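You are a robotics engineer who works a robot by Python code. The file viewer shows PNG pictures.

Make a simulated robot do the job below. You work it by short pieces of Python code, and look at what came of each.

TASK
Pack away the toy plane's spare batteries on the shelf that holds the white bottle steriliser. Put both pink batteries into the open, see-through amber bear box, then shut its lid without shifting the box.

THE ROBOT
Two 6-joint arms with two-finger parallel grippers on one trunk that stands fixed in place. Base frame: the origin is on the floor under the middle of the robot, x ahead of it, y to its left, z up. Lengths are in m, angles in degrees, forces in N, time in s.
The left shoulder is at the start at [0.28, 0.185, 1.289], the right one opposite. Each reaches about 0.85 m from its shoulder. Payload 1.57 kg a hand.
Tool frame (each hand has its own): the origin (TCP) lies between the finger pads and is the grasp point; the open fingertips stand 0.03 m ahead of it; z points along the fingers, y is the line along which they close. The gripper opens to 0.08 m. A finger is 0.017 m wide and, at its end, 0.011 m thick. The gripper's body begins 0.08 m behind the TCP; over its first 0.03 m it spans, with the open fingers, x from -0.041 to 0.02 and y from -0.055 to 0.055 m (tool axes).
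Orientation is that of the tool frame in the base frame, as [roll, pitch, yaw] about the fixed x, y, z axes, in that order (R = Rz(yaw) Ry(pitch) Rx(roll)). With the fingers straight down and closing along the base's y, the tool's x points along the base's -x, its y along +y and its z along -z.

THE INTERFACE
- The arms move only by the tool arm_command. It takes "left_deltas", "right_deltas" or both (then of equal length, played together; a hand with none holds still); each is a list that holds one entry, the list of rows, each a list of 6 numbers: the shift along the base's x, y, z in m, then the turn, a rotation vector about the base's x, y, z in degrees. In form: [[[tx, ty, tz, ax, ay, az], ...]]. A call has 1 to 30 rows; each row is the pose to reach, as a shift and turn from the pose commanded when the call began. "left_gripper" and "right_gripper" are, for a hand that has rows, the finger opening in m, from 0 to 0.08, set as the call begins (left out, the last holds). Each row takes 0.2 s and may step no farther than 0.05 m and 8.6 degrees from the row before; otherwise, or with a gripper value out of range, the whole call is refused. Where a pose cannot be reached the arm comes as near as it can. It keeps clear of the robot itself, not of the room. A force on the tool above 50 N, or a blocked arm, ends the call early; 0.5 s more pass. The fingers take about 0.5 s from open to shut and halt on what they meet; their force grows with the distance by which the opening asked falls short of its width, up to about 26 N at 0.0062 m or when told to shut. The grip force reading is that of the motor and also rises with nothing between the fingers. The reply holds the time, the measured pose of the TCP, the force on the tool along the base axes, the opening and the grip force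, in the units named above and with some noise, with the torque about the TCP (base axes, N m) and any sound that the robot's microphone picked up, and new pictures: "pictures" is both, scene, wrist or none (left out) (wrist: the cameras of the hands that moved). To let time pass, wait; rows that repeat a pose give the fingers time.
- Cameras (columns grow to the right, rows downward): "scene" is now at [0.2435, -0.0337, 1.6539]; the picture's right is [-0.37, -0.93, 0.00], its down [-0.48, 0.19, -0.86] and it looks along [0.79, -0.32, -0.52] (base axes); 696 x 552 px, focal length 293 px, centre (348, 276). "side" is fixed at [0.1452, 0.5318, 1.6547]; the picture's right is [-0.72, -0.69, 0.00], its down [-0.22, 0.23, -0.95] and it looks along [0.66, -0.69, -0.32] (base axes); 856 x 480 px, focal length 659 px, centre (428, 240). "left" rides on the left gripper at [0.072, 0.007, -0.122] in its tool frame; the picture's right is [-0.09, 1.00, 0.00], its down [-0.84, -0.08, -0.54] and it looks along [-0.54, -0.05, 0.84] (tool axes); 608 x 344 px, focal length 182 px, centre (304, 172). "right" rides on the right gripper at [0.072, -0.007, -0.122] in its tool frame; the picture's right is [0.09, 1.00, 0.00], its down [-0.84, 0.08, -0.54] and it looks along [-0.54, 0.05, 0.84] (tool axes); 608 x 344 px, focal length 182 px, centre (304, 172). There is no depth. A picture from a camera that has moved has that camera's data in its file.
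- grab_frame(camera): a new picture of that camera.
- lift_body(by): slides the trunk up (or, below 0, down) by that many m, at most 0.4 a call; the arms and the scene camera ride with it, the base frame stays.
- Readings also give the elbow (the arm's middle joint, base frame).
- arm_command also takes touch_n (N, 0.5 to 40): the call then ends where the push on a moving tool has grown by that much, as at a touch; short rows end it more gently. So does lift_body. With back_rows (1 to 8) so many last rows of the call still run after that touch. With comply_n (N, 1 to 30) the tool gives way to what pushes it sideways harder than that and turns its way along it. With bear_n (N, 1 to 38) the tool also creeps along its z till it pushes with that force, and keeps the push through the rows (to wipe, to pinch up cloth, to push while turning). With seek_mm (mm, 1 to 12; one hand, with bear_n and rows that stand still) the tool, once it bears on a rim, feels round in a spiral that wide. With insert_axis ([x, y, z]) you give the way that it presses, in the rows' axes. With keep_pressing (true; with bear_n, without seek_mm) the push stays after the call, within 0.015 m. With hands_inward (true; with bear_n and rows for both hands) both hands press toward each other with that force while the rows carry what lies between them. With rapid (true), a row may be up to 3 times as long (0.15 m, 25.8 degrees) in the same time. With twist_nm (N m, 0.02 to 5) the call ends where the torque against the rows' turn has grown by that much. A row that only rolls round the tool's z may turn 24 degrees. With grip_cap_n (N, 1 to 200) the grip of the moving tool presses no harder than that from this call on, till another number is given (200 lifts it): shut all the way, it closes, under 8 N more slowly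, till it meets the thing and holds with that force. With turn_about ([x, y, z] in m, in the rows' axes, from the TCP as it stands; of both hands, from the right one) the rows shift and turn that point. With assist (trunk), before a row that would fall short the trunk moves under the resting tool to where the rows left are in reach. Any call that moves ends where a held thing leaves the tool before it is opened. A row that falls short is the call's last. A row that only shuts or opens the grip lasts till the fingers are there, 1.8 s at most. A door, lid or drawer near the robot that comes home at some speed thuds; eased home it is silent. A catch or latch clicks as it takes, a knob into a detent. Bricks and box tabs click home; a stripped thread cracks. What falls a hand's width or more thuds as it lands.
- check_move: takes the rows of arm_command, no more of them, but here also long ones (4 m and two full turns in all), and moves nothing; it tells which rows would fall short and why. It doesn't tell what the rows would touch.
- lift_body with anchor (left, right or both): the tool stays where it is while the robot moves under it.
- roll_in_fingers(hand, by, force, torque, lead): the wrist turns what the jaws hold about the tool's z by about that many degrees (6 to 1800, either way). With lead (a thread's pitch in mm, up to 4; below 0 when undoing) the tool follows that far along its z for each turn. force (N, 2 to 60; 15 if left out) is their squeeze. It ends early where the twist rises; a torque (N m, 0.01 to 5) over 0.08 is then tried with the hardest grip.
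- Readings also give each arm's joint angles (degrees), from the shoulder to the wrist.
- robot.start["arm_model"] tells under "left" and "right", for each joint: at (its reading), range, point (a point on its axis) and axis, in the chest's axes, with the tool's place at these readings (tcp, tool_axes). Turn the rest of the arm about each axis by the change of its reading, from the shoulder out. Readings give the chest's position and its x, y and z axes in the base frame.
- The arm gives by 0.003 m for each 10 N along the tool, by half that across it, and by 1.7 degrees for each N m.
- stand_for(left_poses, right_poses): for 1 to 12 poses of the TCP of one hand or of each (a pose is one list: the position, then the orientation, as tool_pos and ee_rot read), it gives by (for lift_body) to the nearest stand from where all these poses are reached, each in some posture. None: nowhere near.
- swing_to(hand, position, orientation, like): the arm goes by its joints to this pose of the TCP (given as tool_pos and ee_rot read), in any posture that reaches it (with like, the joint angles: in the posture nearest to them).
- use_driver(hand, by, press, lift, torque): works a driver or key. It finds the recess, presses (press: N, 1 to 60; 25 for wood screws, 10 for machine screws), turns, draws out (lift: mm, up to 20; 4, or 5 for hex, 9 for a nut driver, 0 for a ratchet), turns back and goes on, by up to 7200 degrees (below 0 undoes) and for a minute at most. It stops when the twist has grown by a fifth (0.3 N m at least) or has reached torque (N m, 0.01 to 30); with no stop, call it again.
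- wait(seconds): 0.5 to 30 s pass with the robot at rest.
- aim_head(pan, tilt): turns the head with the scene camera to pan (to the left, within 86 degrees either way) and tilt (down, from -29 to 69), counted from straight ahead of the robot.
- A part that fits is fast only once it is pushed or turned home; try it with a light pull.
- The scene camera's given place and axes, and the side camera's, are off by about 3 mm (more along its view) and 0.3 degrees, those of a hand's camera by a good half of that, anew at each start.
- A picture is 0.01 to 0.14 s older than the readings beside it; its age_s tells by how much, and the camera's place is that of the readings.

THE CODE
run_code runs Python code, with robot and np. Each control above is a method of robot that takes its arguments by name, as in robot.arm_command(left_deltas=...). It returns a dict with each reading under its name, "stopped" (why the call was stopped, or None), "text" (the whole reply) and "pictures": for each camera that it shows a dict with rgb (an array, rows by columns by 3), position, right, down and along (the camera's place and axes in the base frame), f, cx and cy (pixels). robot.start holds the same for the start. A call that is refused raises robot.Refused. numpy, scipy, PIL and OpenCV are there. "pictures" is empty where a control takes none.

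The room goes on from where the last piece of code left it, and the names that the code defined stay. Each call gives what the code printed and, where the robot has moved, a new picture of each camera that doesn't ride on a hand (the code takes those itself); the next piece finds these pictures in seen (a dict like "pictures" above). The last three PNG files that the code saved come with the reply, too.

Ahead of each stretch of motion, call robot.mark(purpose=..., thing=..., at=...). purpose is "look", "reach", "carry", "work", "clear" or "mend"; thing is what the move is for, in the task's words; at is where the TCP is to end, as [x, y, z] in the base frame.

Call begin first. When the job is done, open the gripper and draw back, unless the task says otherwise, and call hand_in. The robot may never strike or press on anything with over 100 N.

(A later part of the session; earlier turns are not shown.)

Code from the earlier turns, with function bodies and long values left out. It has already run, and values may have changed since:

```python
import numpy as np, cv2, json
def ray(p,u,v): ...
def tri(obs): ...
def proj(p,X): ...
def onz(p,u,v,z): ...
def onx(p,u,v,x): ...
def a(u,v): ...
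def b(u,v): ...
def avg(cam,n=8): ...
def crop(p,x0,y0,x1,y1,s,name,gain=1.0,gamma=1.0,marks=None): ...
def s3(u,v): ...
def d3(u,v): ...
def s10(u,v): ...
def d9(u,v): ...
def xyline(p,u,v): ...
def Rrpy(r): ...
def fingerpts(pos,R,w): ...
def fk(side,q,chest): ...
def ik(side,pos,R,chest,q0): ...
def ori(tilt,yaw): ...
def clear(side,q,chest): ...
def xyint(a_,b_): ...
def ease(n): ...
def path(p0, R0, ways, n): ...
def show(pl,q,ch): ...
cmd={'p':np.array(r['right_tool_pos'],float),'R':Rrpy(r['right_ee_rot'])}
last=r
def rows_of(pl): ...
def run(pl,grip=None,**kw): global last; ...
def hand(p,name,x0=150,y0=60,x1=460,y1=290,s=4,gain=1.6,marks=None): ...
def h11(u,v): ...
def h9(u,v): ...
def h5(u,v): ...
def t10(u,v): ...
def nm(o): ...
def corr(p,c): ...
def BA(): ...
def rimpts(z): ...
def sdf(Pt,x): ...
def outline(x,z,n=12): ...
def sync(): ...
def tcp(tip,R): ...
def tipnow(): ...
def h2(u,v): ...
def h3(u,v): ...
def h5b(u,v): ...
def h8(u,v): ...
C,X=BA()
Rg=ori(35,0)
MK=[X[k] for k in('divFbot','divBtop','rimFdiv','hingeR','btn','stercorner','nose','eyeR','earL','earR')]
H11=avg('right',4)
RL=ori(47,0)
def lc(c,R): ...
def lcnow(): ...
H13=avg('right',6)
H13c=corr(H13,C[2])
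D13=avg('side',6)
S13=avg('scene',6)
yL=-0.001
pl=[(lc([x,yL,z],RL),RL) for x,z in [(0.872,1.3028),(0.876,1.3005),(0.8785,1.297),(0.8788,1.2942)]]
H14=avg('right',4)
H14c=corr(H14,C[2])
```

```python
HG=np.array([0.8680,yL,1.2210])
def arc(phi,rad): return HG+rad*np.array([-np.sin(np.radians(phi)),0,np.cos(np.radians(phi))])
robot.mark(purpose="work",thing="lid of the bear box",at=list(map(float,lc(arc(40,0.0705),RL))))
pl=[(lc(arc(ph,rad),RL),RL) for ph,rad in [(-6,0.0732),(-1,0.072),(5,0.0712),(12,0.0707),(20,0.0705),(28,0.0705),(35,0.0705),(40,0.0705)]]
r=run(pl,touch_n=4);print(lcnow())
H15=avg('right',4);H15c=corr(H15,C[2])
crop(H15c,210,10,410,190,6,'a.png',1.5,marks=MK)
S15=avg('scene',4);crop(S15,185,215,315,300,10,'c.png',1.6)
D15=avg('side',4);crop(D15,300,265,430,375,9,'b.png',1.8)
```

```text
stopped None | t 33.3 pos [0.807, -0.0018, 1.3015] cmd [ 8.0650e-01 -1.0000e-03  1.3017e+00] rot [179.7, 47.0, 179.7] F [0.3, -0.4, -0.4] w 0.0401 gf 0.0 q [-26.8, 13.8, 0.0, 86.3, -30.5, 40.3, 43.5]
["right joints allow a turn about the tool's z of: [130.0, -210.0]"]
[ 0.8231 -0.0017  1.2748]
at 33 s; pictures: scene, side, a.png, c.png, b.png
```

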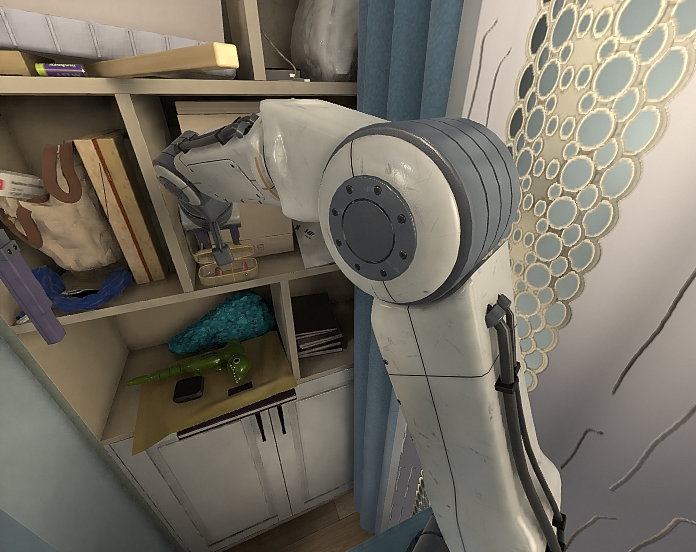

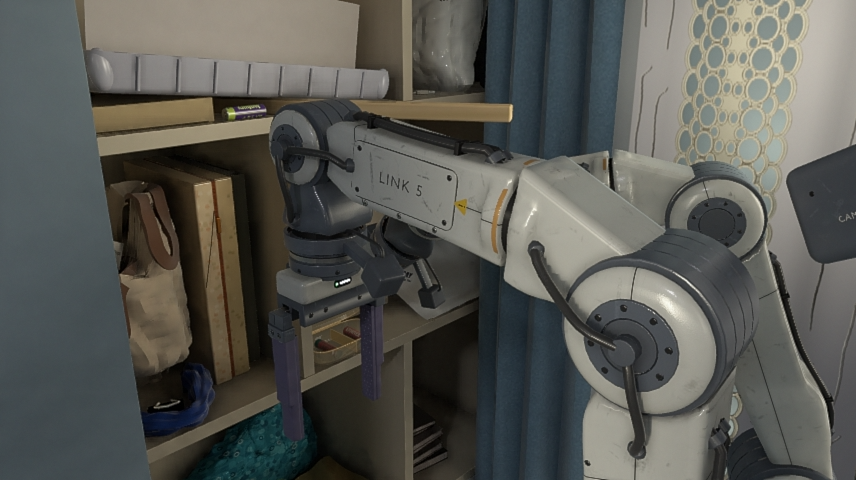

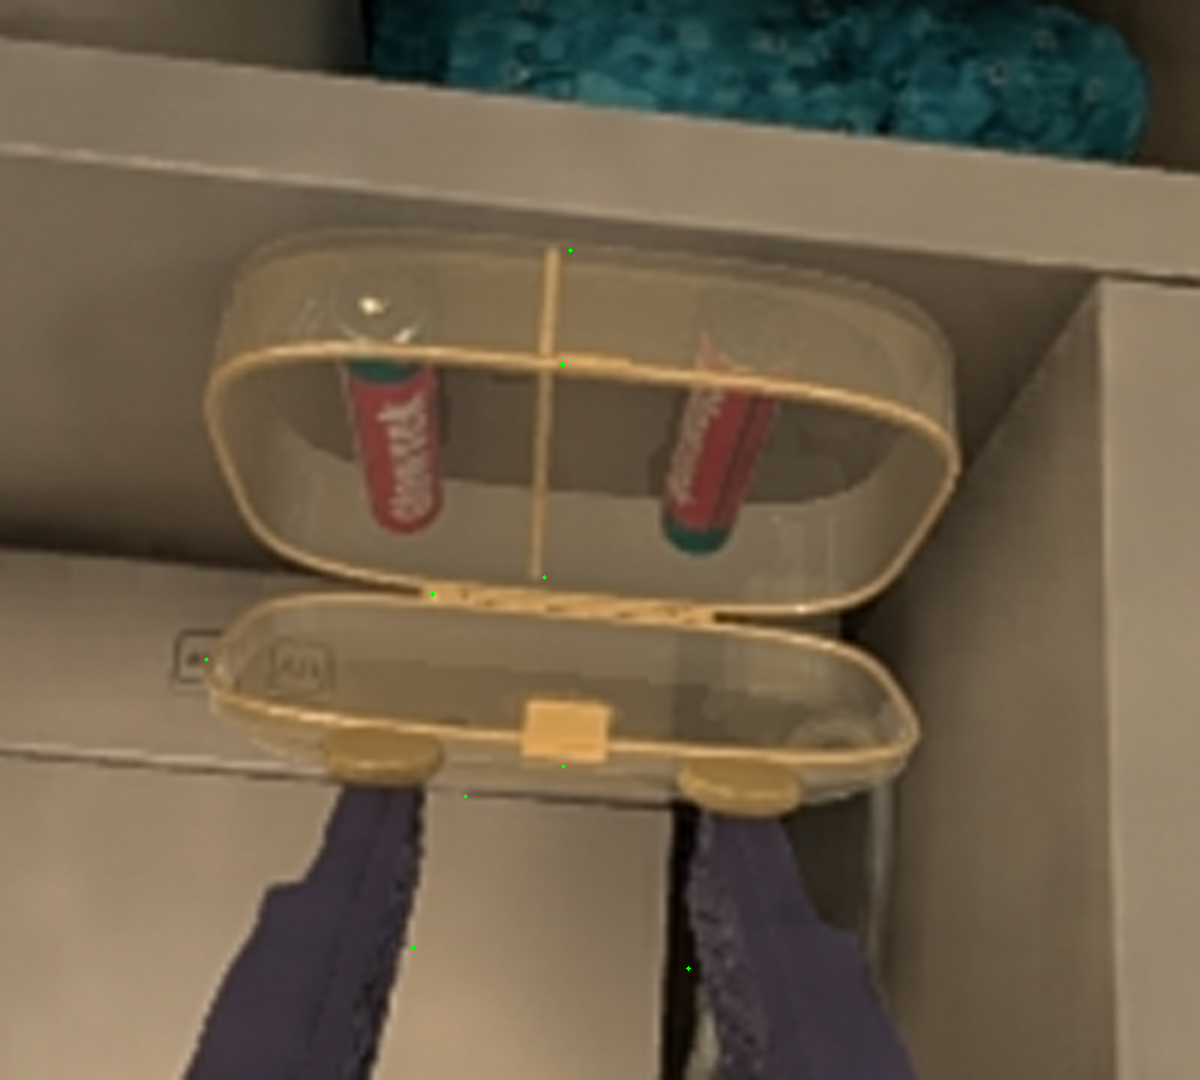

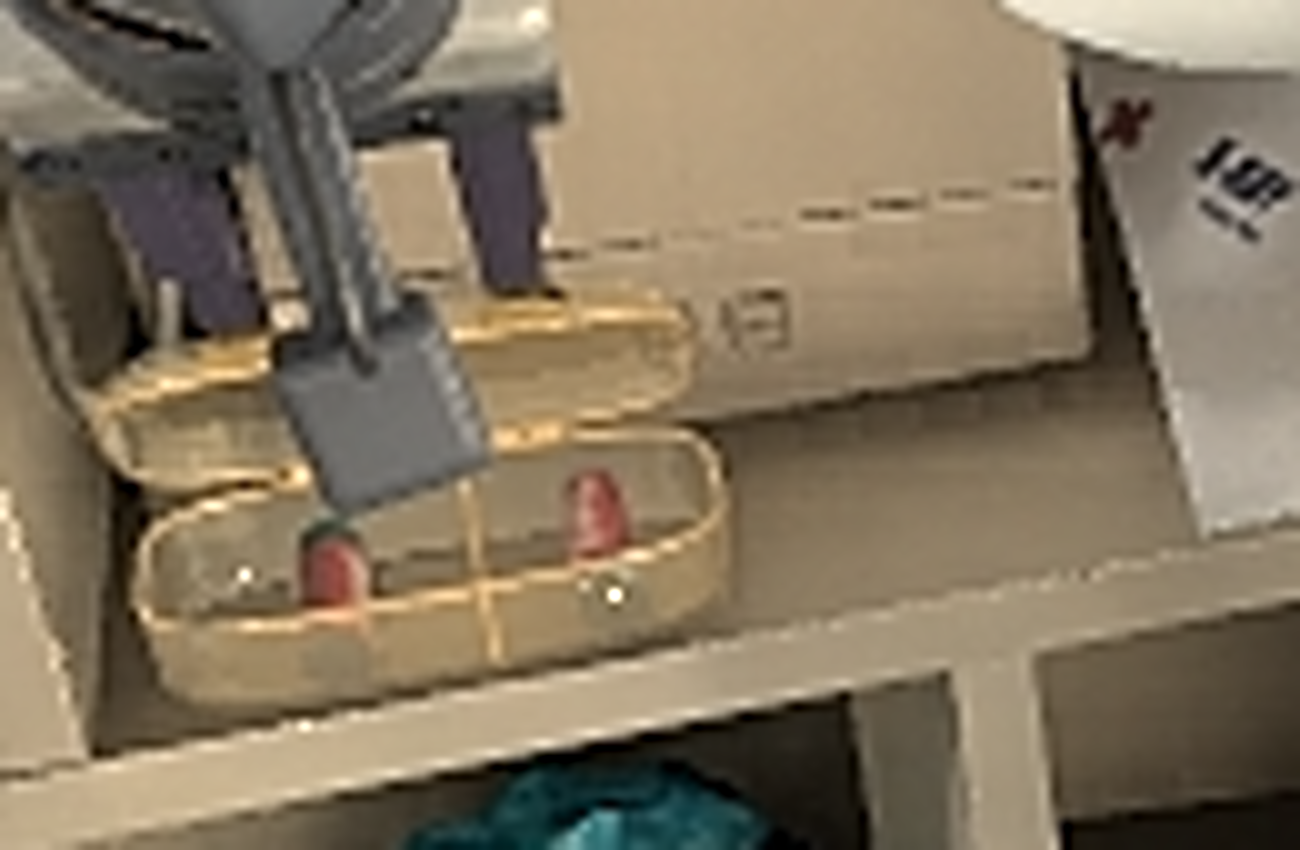

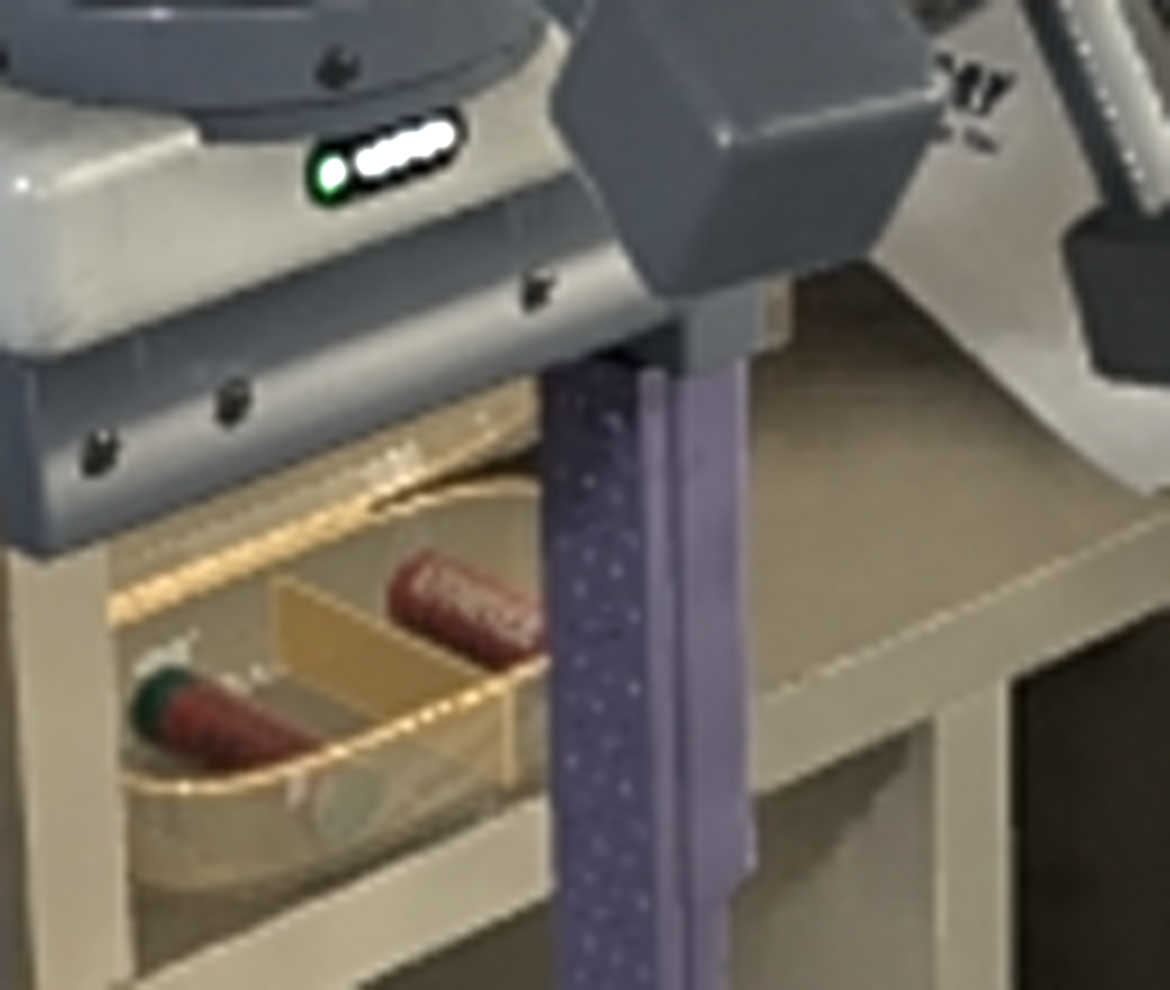

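```python
robot.mark(purpose="work",thing="lid of the bear box",at=list(map(float,lc([0.817,yL,1.232],RL))))
pl=[(lc(arc(ph,rad),RL),RL) for ph,rad in [(44,0.0707),(51,0.071),(59,0.0714),(67,0.0718),(73,0.072),(76,0.072)]]
pl+=[(lc([x,yL,z],RL),RL) for x,z in [(0.798,1.244),(0.802,1.250),(0.810,1.251),(0.816,1.248),(0.8175,1.2445)]]
r=run(pl,touch_n=4);print(lcnow())
H16=avg('right',4);H16c=corr(H16,C[2])
crop(H16c,210,50,410,200,6,'a.png',1.5,marks=MK)
D16=avg('side',4);crop(D16,300,300,400,375,11,'b.png',1.8)
```

```text
stopped None | t 37.0 pos [0.8015, -0.0009, 1.2698] cmd [ 8.0140e-01 -1.0000e-03  1.2712e+00] rot [179.7, 47.0, 179.7] F [-0.5, -0.6, -0.4] w 0.0401 gf 0.0 q [-27.2, 13.7, 0.0, 92.5, -35.0, 35.4, 49.3]
["right joints allow a turn about the tool's z of: [120.0, -220.0]"]
[ 8.1760e-01 -8.0000e-04  1.2431e+00]
at 37 s; pictures: scene, side, a.png, b.png
```

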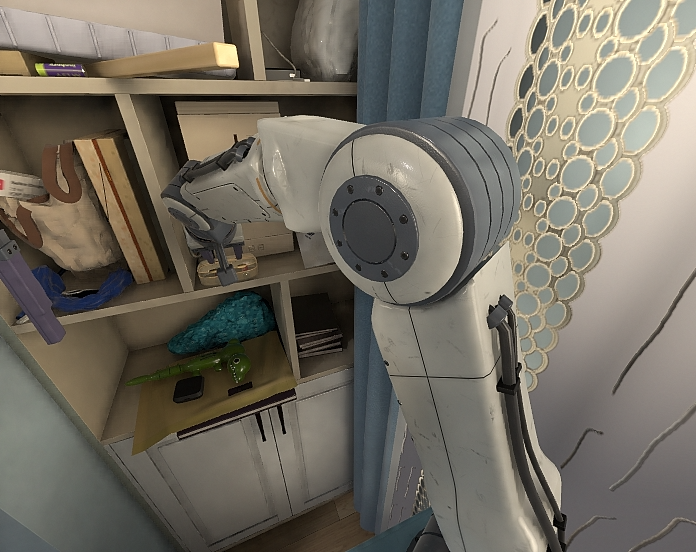

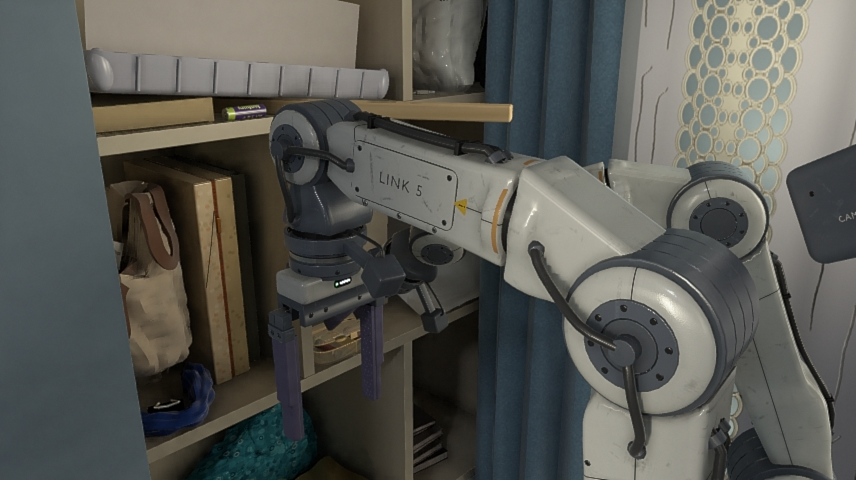

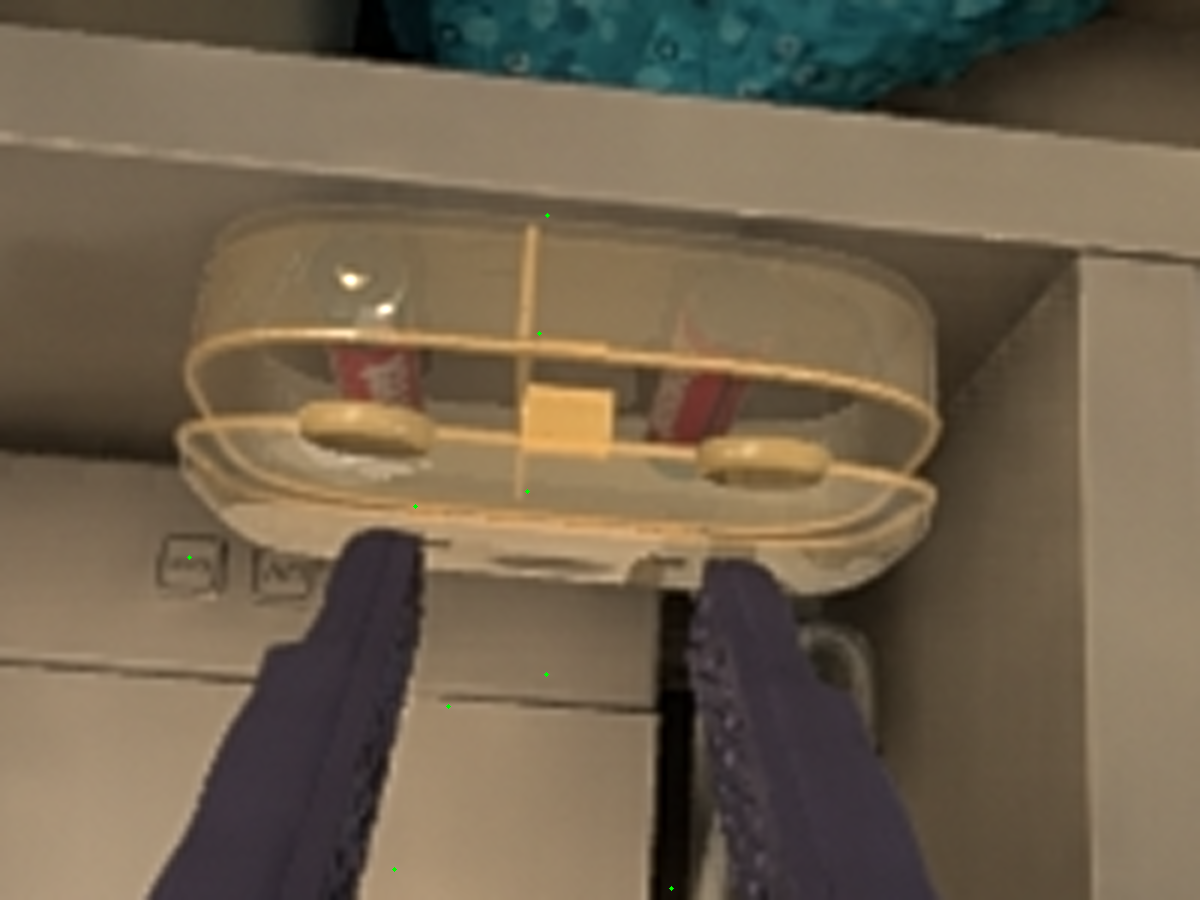

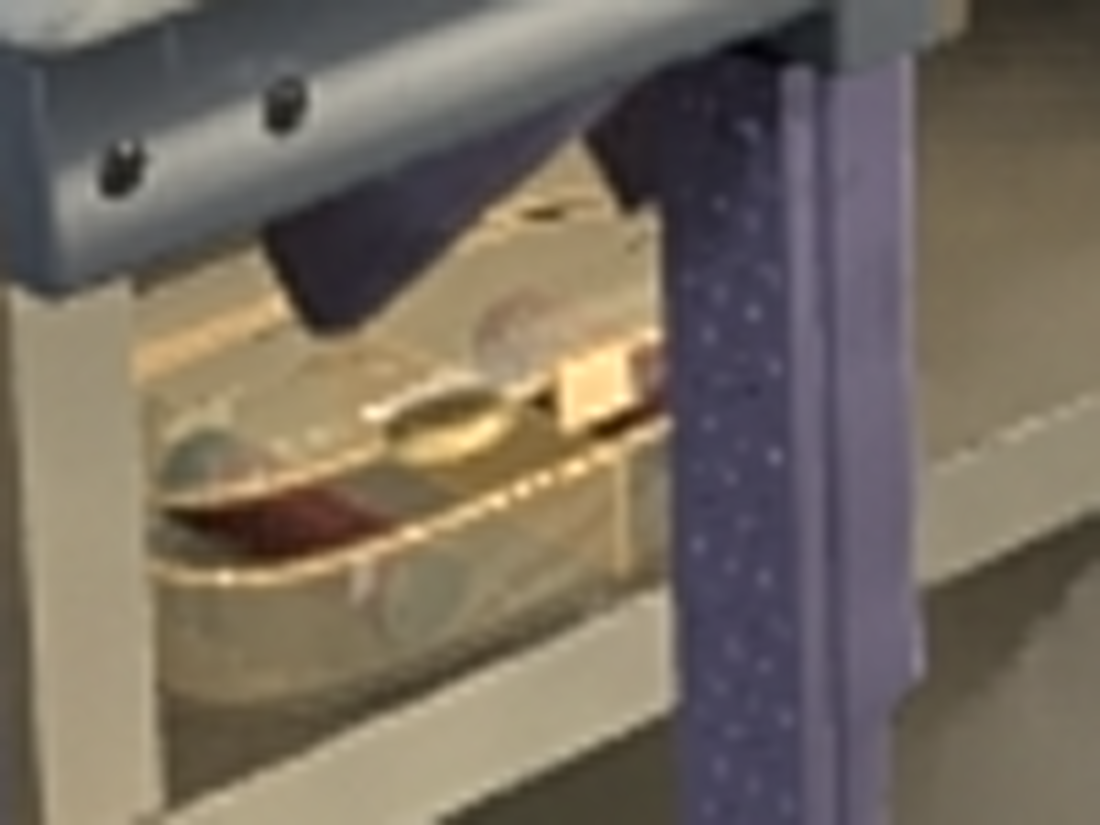

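```python
pl=[(lc([x,yL,z],RL),RL) for x,z in [(0.817,1.241),(0.816,1.238),(0.8155,1.236),(0.8152,1.2345),(0.815,1.2333),(0.815,1.2322),(0.815,1.2312),(0.8152,1.2304),(0.8154,1.2296)]]
r=run(pl,touch_n=10);print(lcnow());print(r['text'])
H17=avg('right',4);H17c=corr(H17,C[2])
crop(H17c,210,50,410,200,6,'a.png',1.5,marks=MK)
D17=avg('side',4);crop(D17,300,300,400,375,11,'b.png',1.8)
```

```text
stopped None | t 39.0 pos [0.7981, 0.0006, 1.2601] cmd [ 7.9930e-01 -1.0000e-03  1.2563e+00] rot [179.8, 47.2, 179.7] F [0.3, -1.1, 5.5] w 0.0403 gf 0.0 q [-27.5, 13.5, 0.0, 95.0, -37.8, 33.5, 52.5]
["right joints allow a turn about the tool's z of: [120.0, -220.0]", 'heard: click']
[8.1430e-01 6.0000e-04 1.2335e+00]
clock: 39.0
left_tool_pos: [0.5726, 0.2118, 1.3365]
left_ee_rot: [180.0, 0.0, 180.0]
left_force: [-0.3, 0.6, -0.5]
left_torque: [-0.01, 0.01, -0.01]
left_width: 0.0799
left_finger_force: 0.0
left_joint angles: [5.1, -4.7, 0.0, 87.6, 0.0, 97.2, -5.1]
left_elbow: [0.2887, 0.1866, 1.4915]
right_tool_pos: [0.7981, 0.0006, 1.2601]
right_ee_rot: [179.8, 47.2, 179.7]
right_force: [0.3, -1.1, 5.5]
right_torque: [-0.07, -0.1, -0.02]
right_width: 0.0403
right_finger_force: 0.0
right_joint angles: [-27.5, 13.5, 0.0, 95.0, -37.8, 33.5, 52.5]
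right_elbow: [0.3773, -0.1329, 1.4698]
right joints allow a turn about the tool's z of: [120.0, -220.0]
trunk travel left (down, up): [-0.754, 0.236]
chest position: [0.28, -0.0001, 1.1594]
chest axes: [[1.0, 0.0, 0.0001], [0.0, 1.0, 0.0], [-0.0001, 0.0, 1.0]]
head pan, tilt: [-22.0, 31.2]
heard: click
at 39 s; pictures: scene, side, a.png, b.png
```

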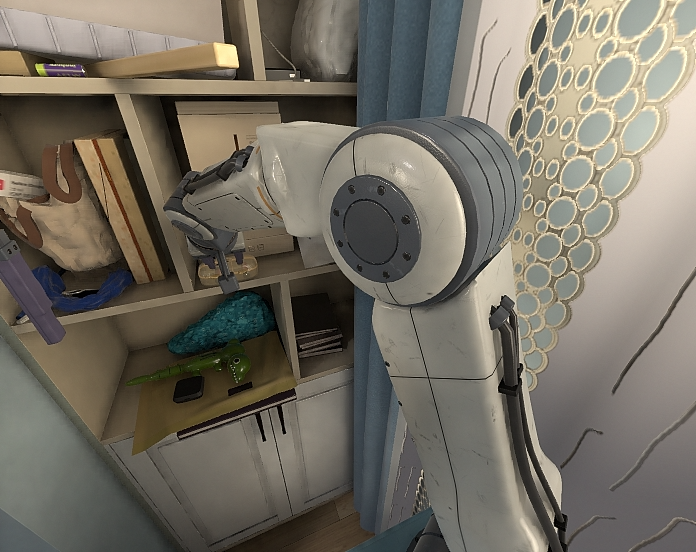

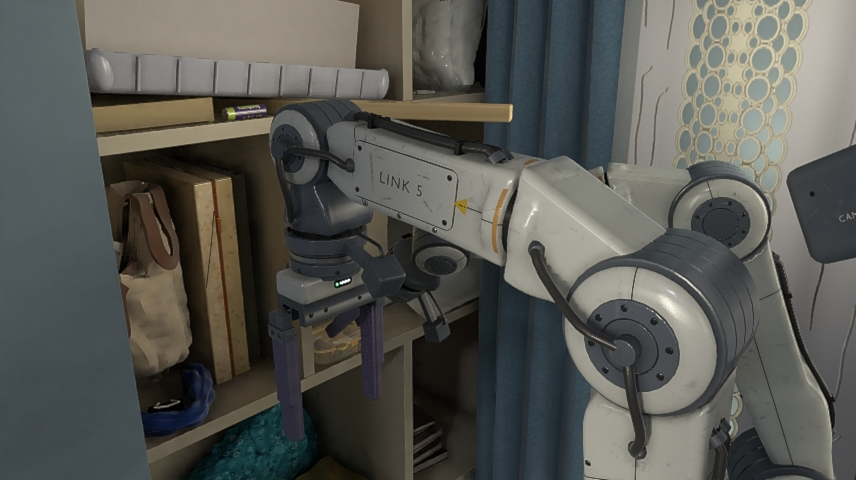

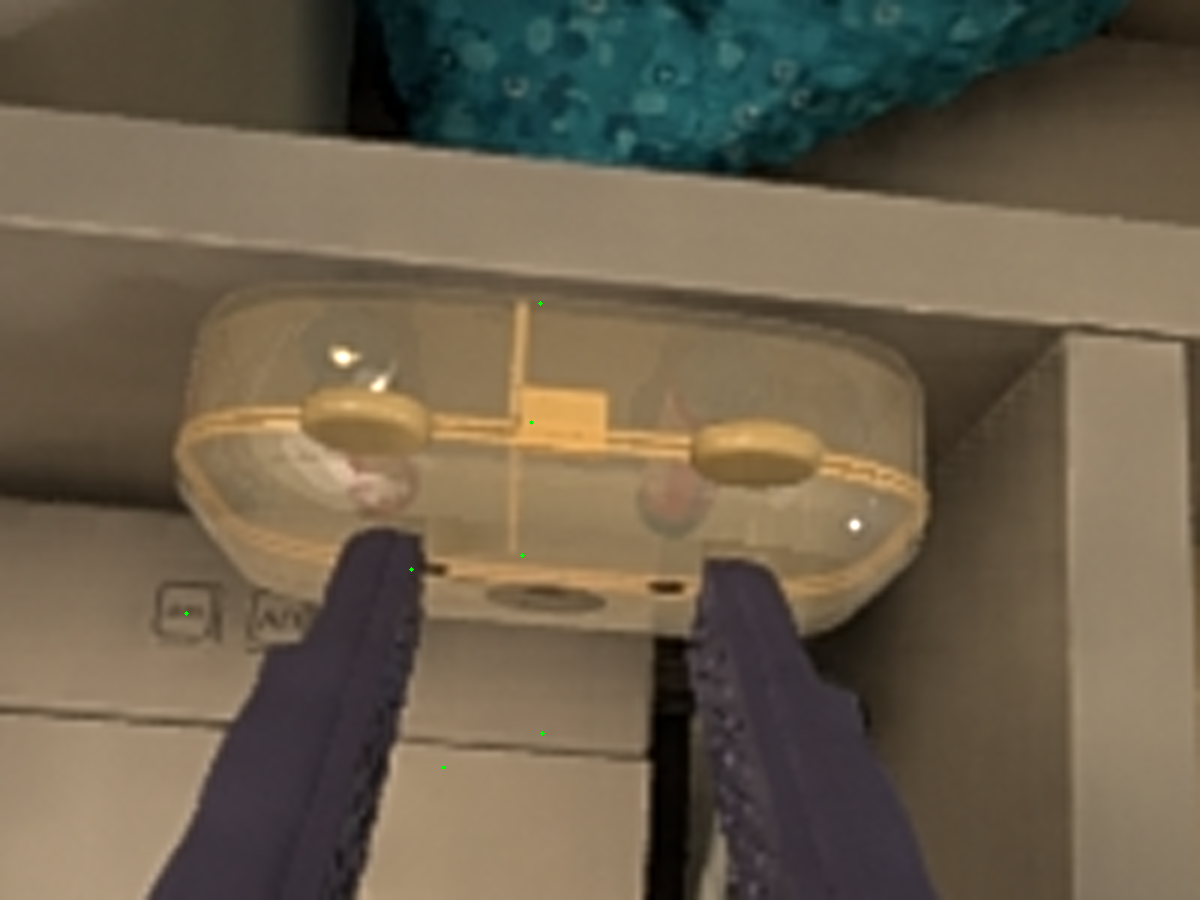

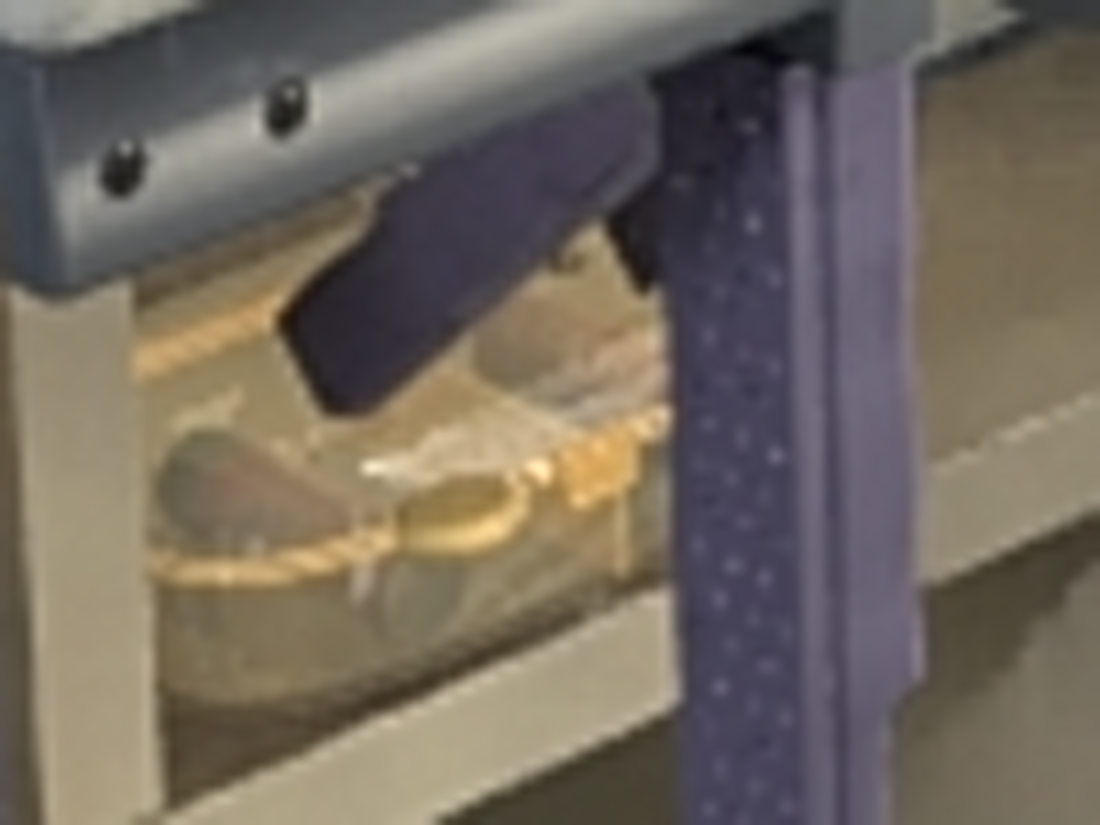

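```python
RE=ori(35,0);end=np.array([0.665,-0.10,1.285])
robot.mark(purpose="clear",thing="lid of the bear box",at=list(map(float,end)))
r=run(path(cmd['p'],cmd['R'],[lc([0.8154,yL,1.252],RL),(lc([0.795,yL-0.004,1.258],RL),RL)],4))
H18=avg('right',6);crop(corr(H18,C[2]),220,50,400,170,7,'a.png',1.5,marks=MK[:5])
pl=path(cmd['p'],cmd['R'],[[0.73,-0.02,1.288],(end,RE)],7)
show(pl,np.array(last['right_joint angles']),np.array(last['chest position']))
r=run(pl,grip=0.08)
S19=avg('scene',6);crop(S19,185,215,315,300,10,'c.png',1.6)
D19=avg('side',6);crop(D19,300,265,430,375,9,'b.png',1.8)
```

```text
stopped None | t 40.3 pos [0.7786, -0.0057, 1.2848] cmd [ 0.7789 -0.005   1.2847] rot [179.5, 47.0, 179.7] F [-0.5, 0.1, 0.0] w 0.0401 gf 0.0 q [-28.1, 9.5, 0.0, 95.3, -34.8, 37.0, 49.3]
["right joints allow a turn about the tool's z of: [120.0, -220.0]"]
[ 0.771 -0.008  1.285] [-28.   8.   0.  96. -34.  38.  49.] 0.0 0.094 [ 0.608 -0.008  1.44 ]
[ 0.752 -0.017  1.286] [-28.   5.   0.  99. -32.  39.  46.] 0.0 0.093 [ 0.594 -0.017  1.446]
[ 0.728 -0.035  1.286] [-27.   1.   0. 103. -28.  41.  42.] 0.0 0.091 [ 0.577 -0.034  1.453]
[ 0.704 -0.056  1.286] [-25.  -3.   0. 106. -23.  43.  37.] 0.0 0.089 [ 0.561 -0.056  1.459]
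[ 0.684 -0.077  1.286] [-22.  -7.   0. 109. -19.  44.  32.] 0.0 0.089 [ 0.548 -0.077  1.465]
[ 0.67  -0.094  1.285] [-19.  -9.   0. 110. -16.  46.  27.] 0.0 0.094 [ 0.539 -0.094  1.468]
[ 0.665 -0.1    1.285] [-18. -10.   0. 111. -14.  47.  25.] 0.0 0.097 [ 0.536 -0.1    1.469]
stopped None | t 42.1 pos [0.6652, -0.0991, 1.2835] cmd [ 0.665 -0.1    1.285] rot [179.7, 35.2, 179.9] F [0.2, 0.0, -0.8] w 0.0801 gf 0.0 q [-18.2, -10.3, 0.0, 111.4, -14.1, 45.8, 25.0]
["right joints allow a turn about the tool's z of: [140.0, -190.0]"]
at 42 s; pictures: scene, side, a.png, c.png, b.png
```

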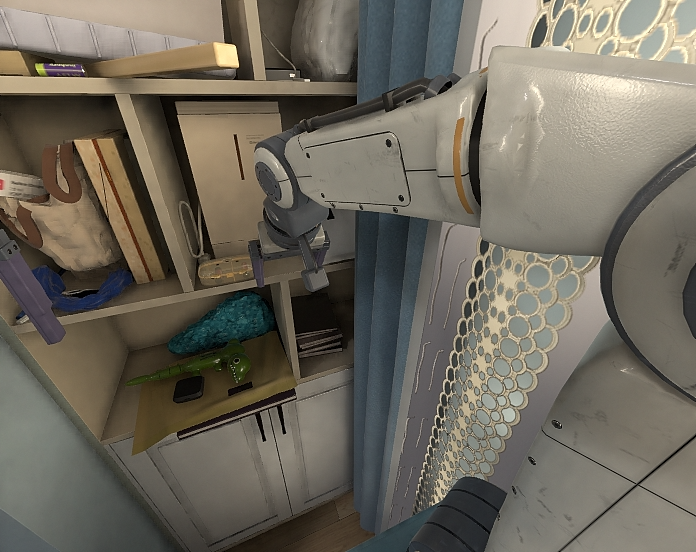

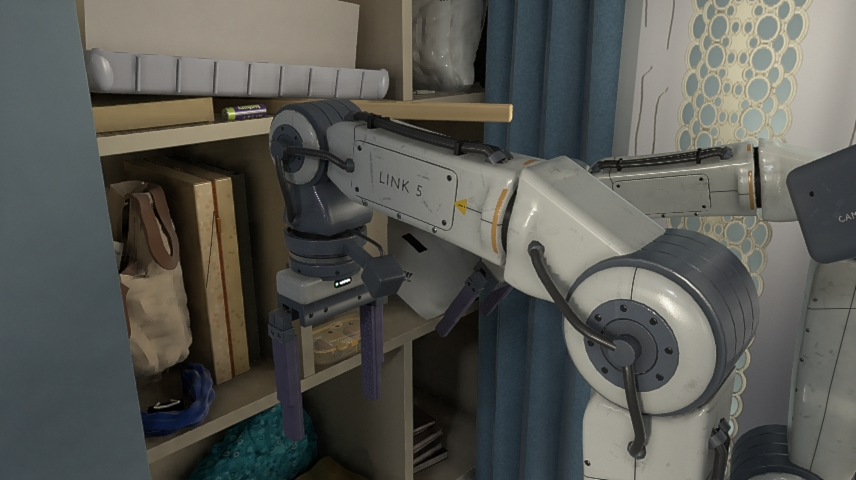

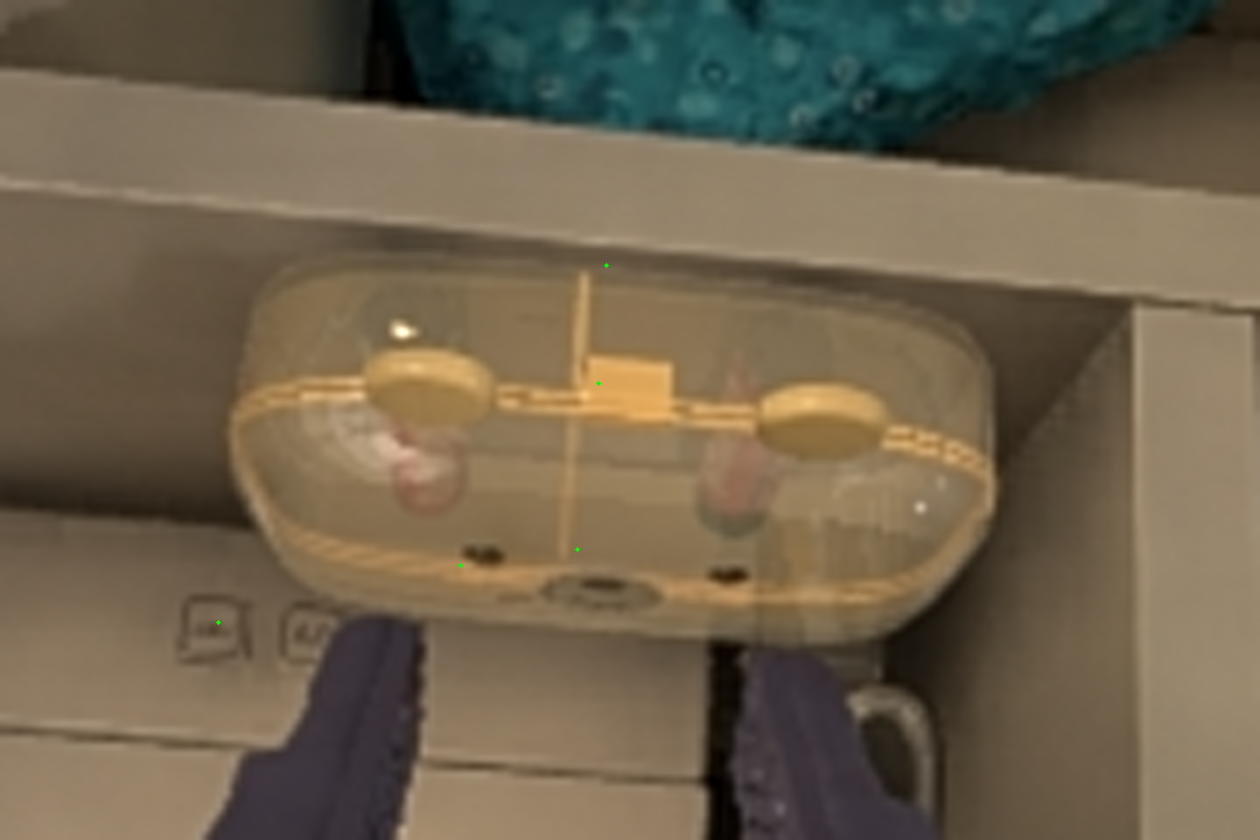

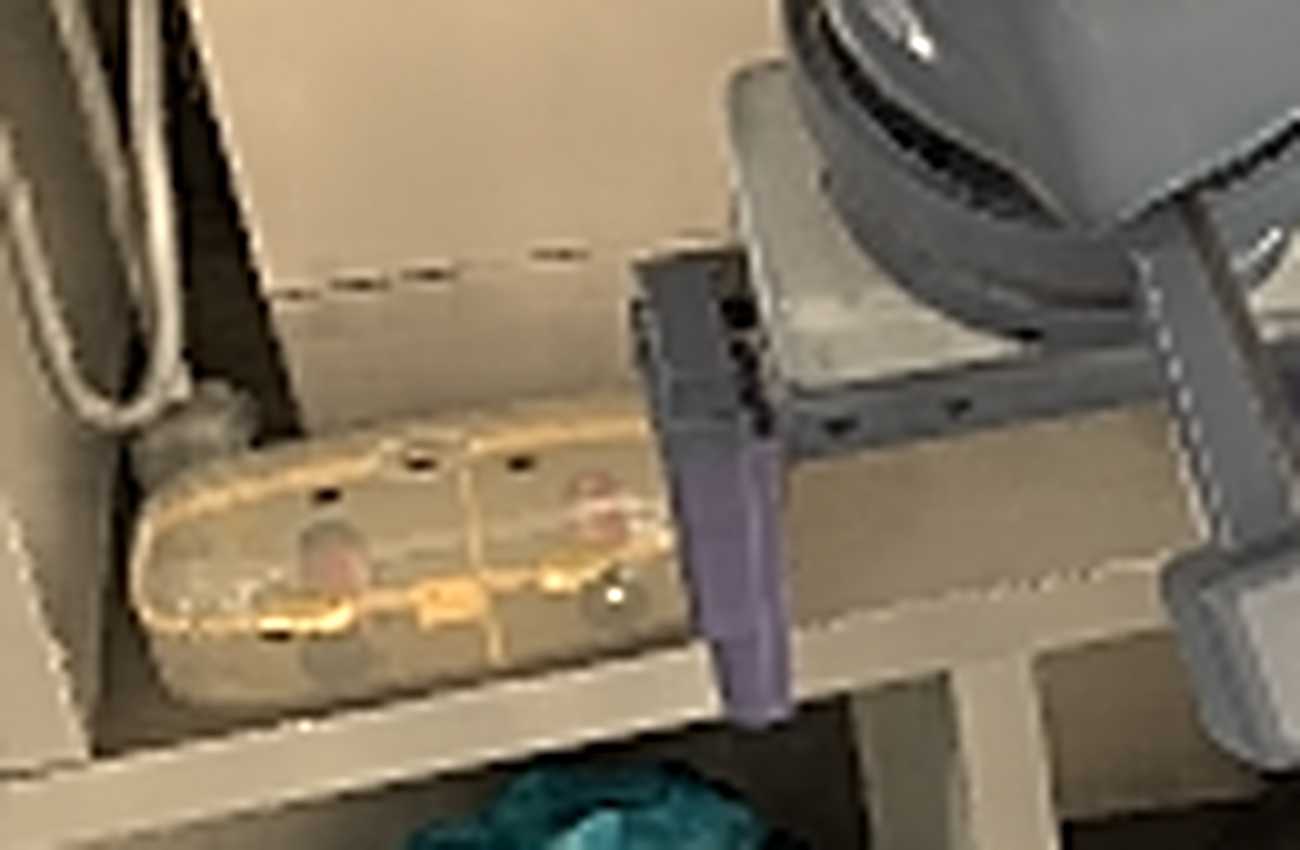

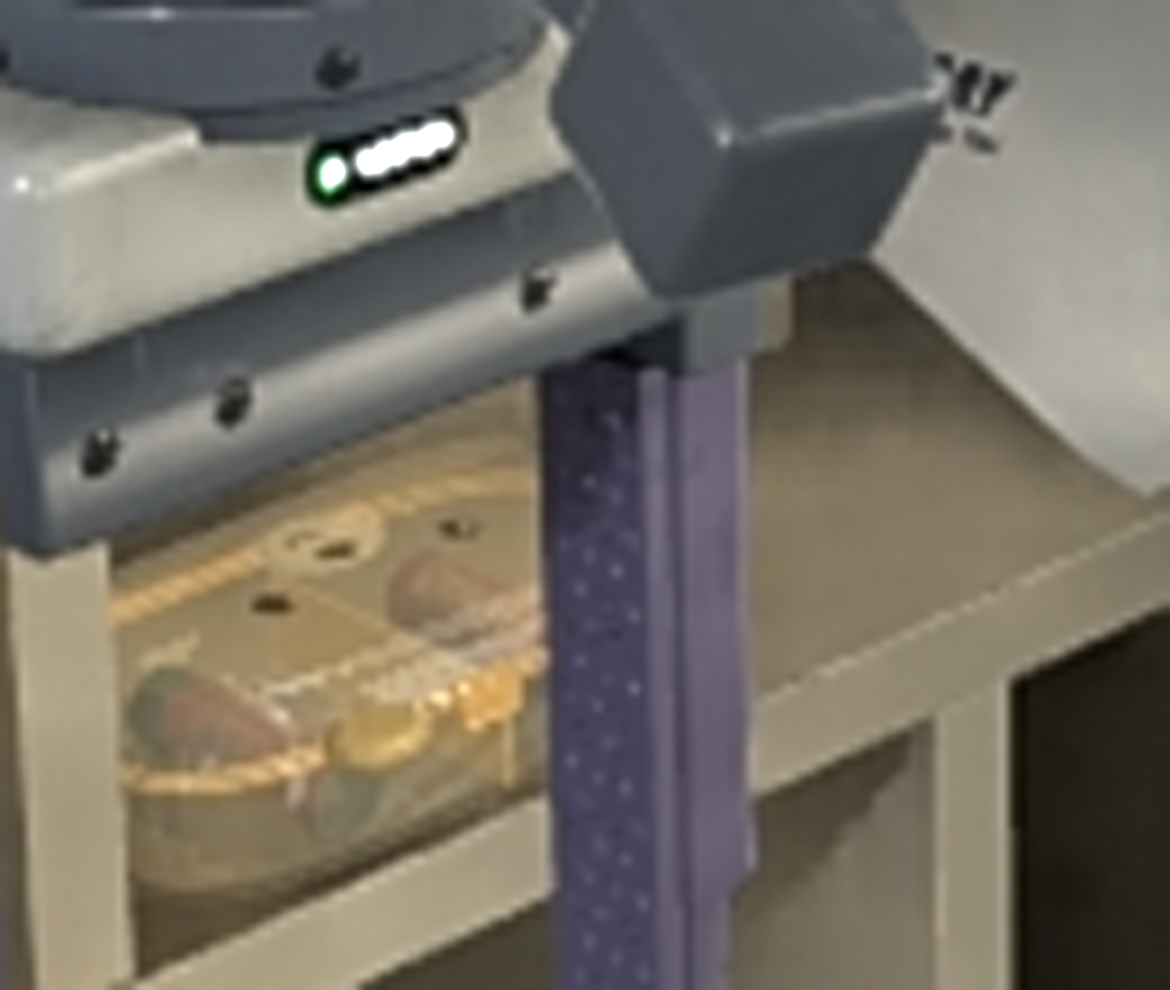

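Request:
hand_in()

```text
Handed in.
```

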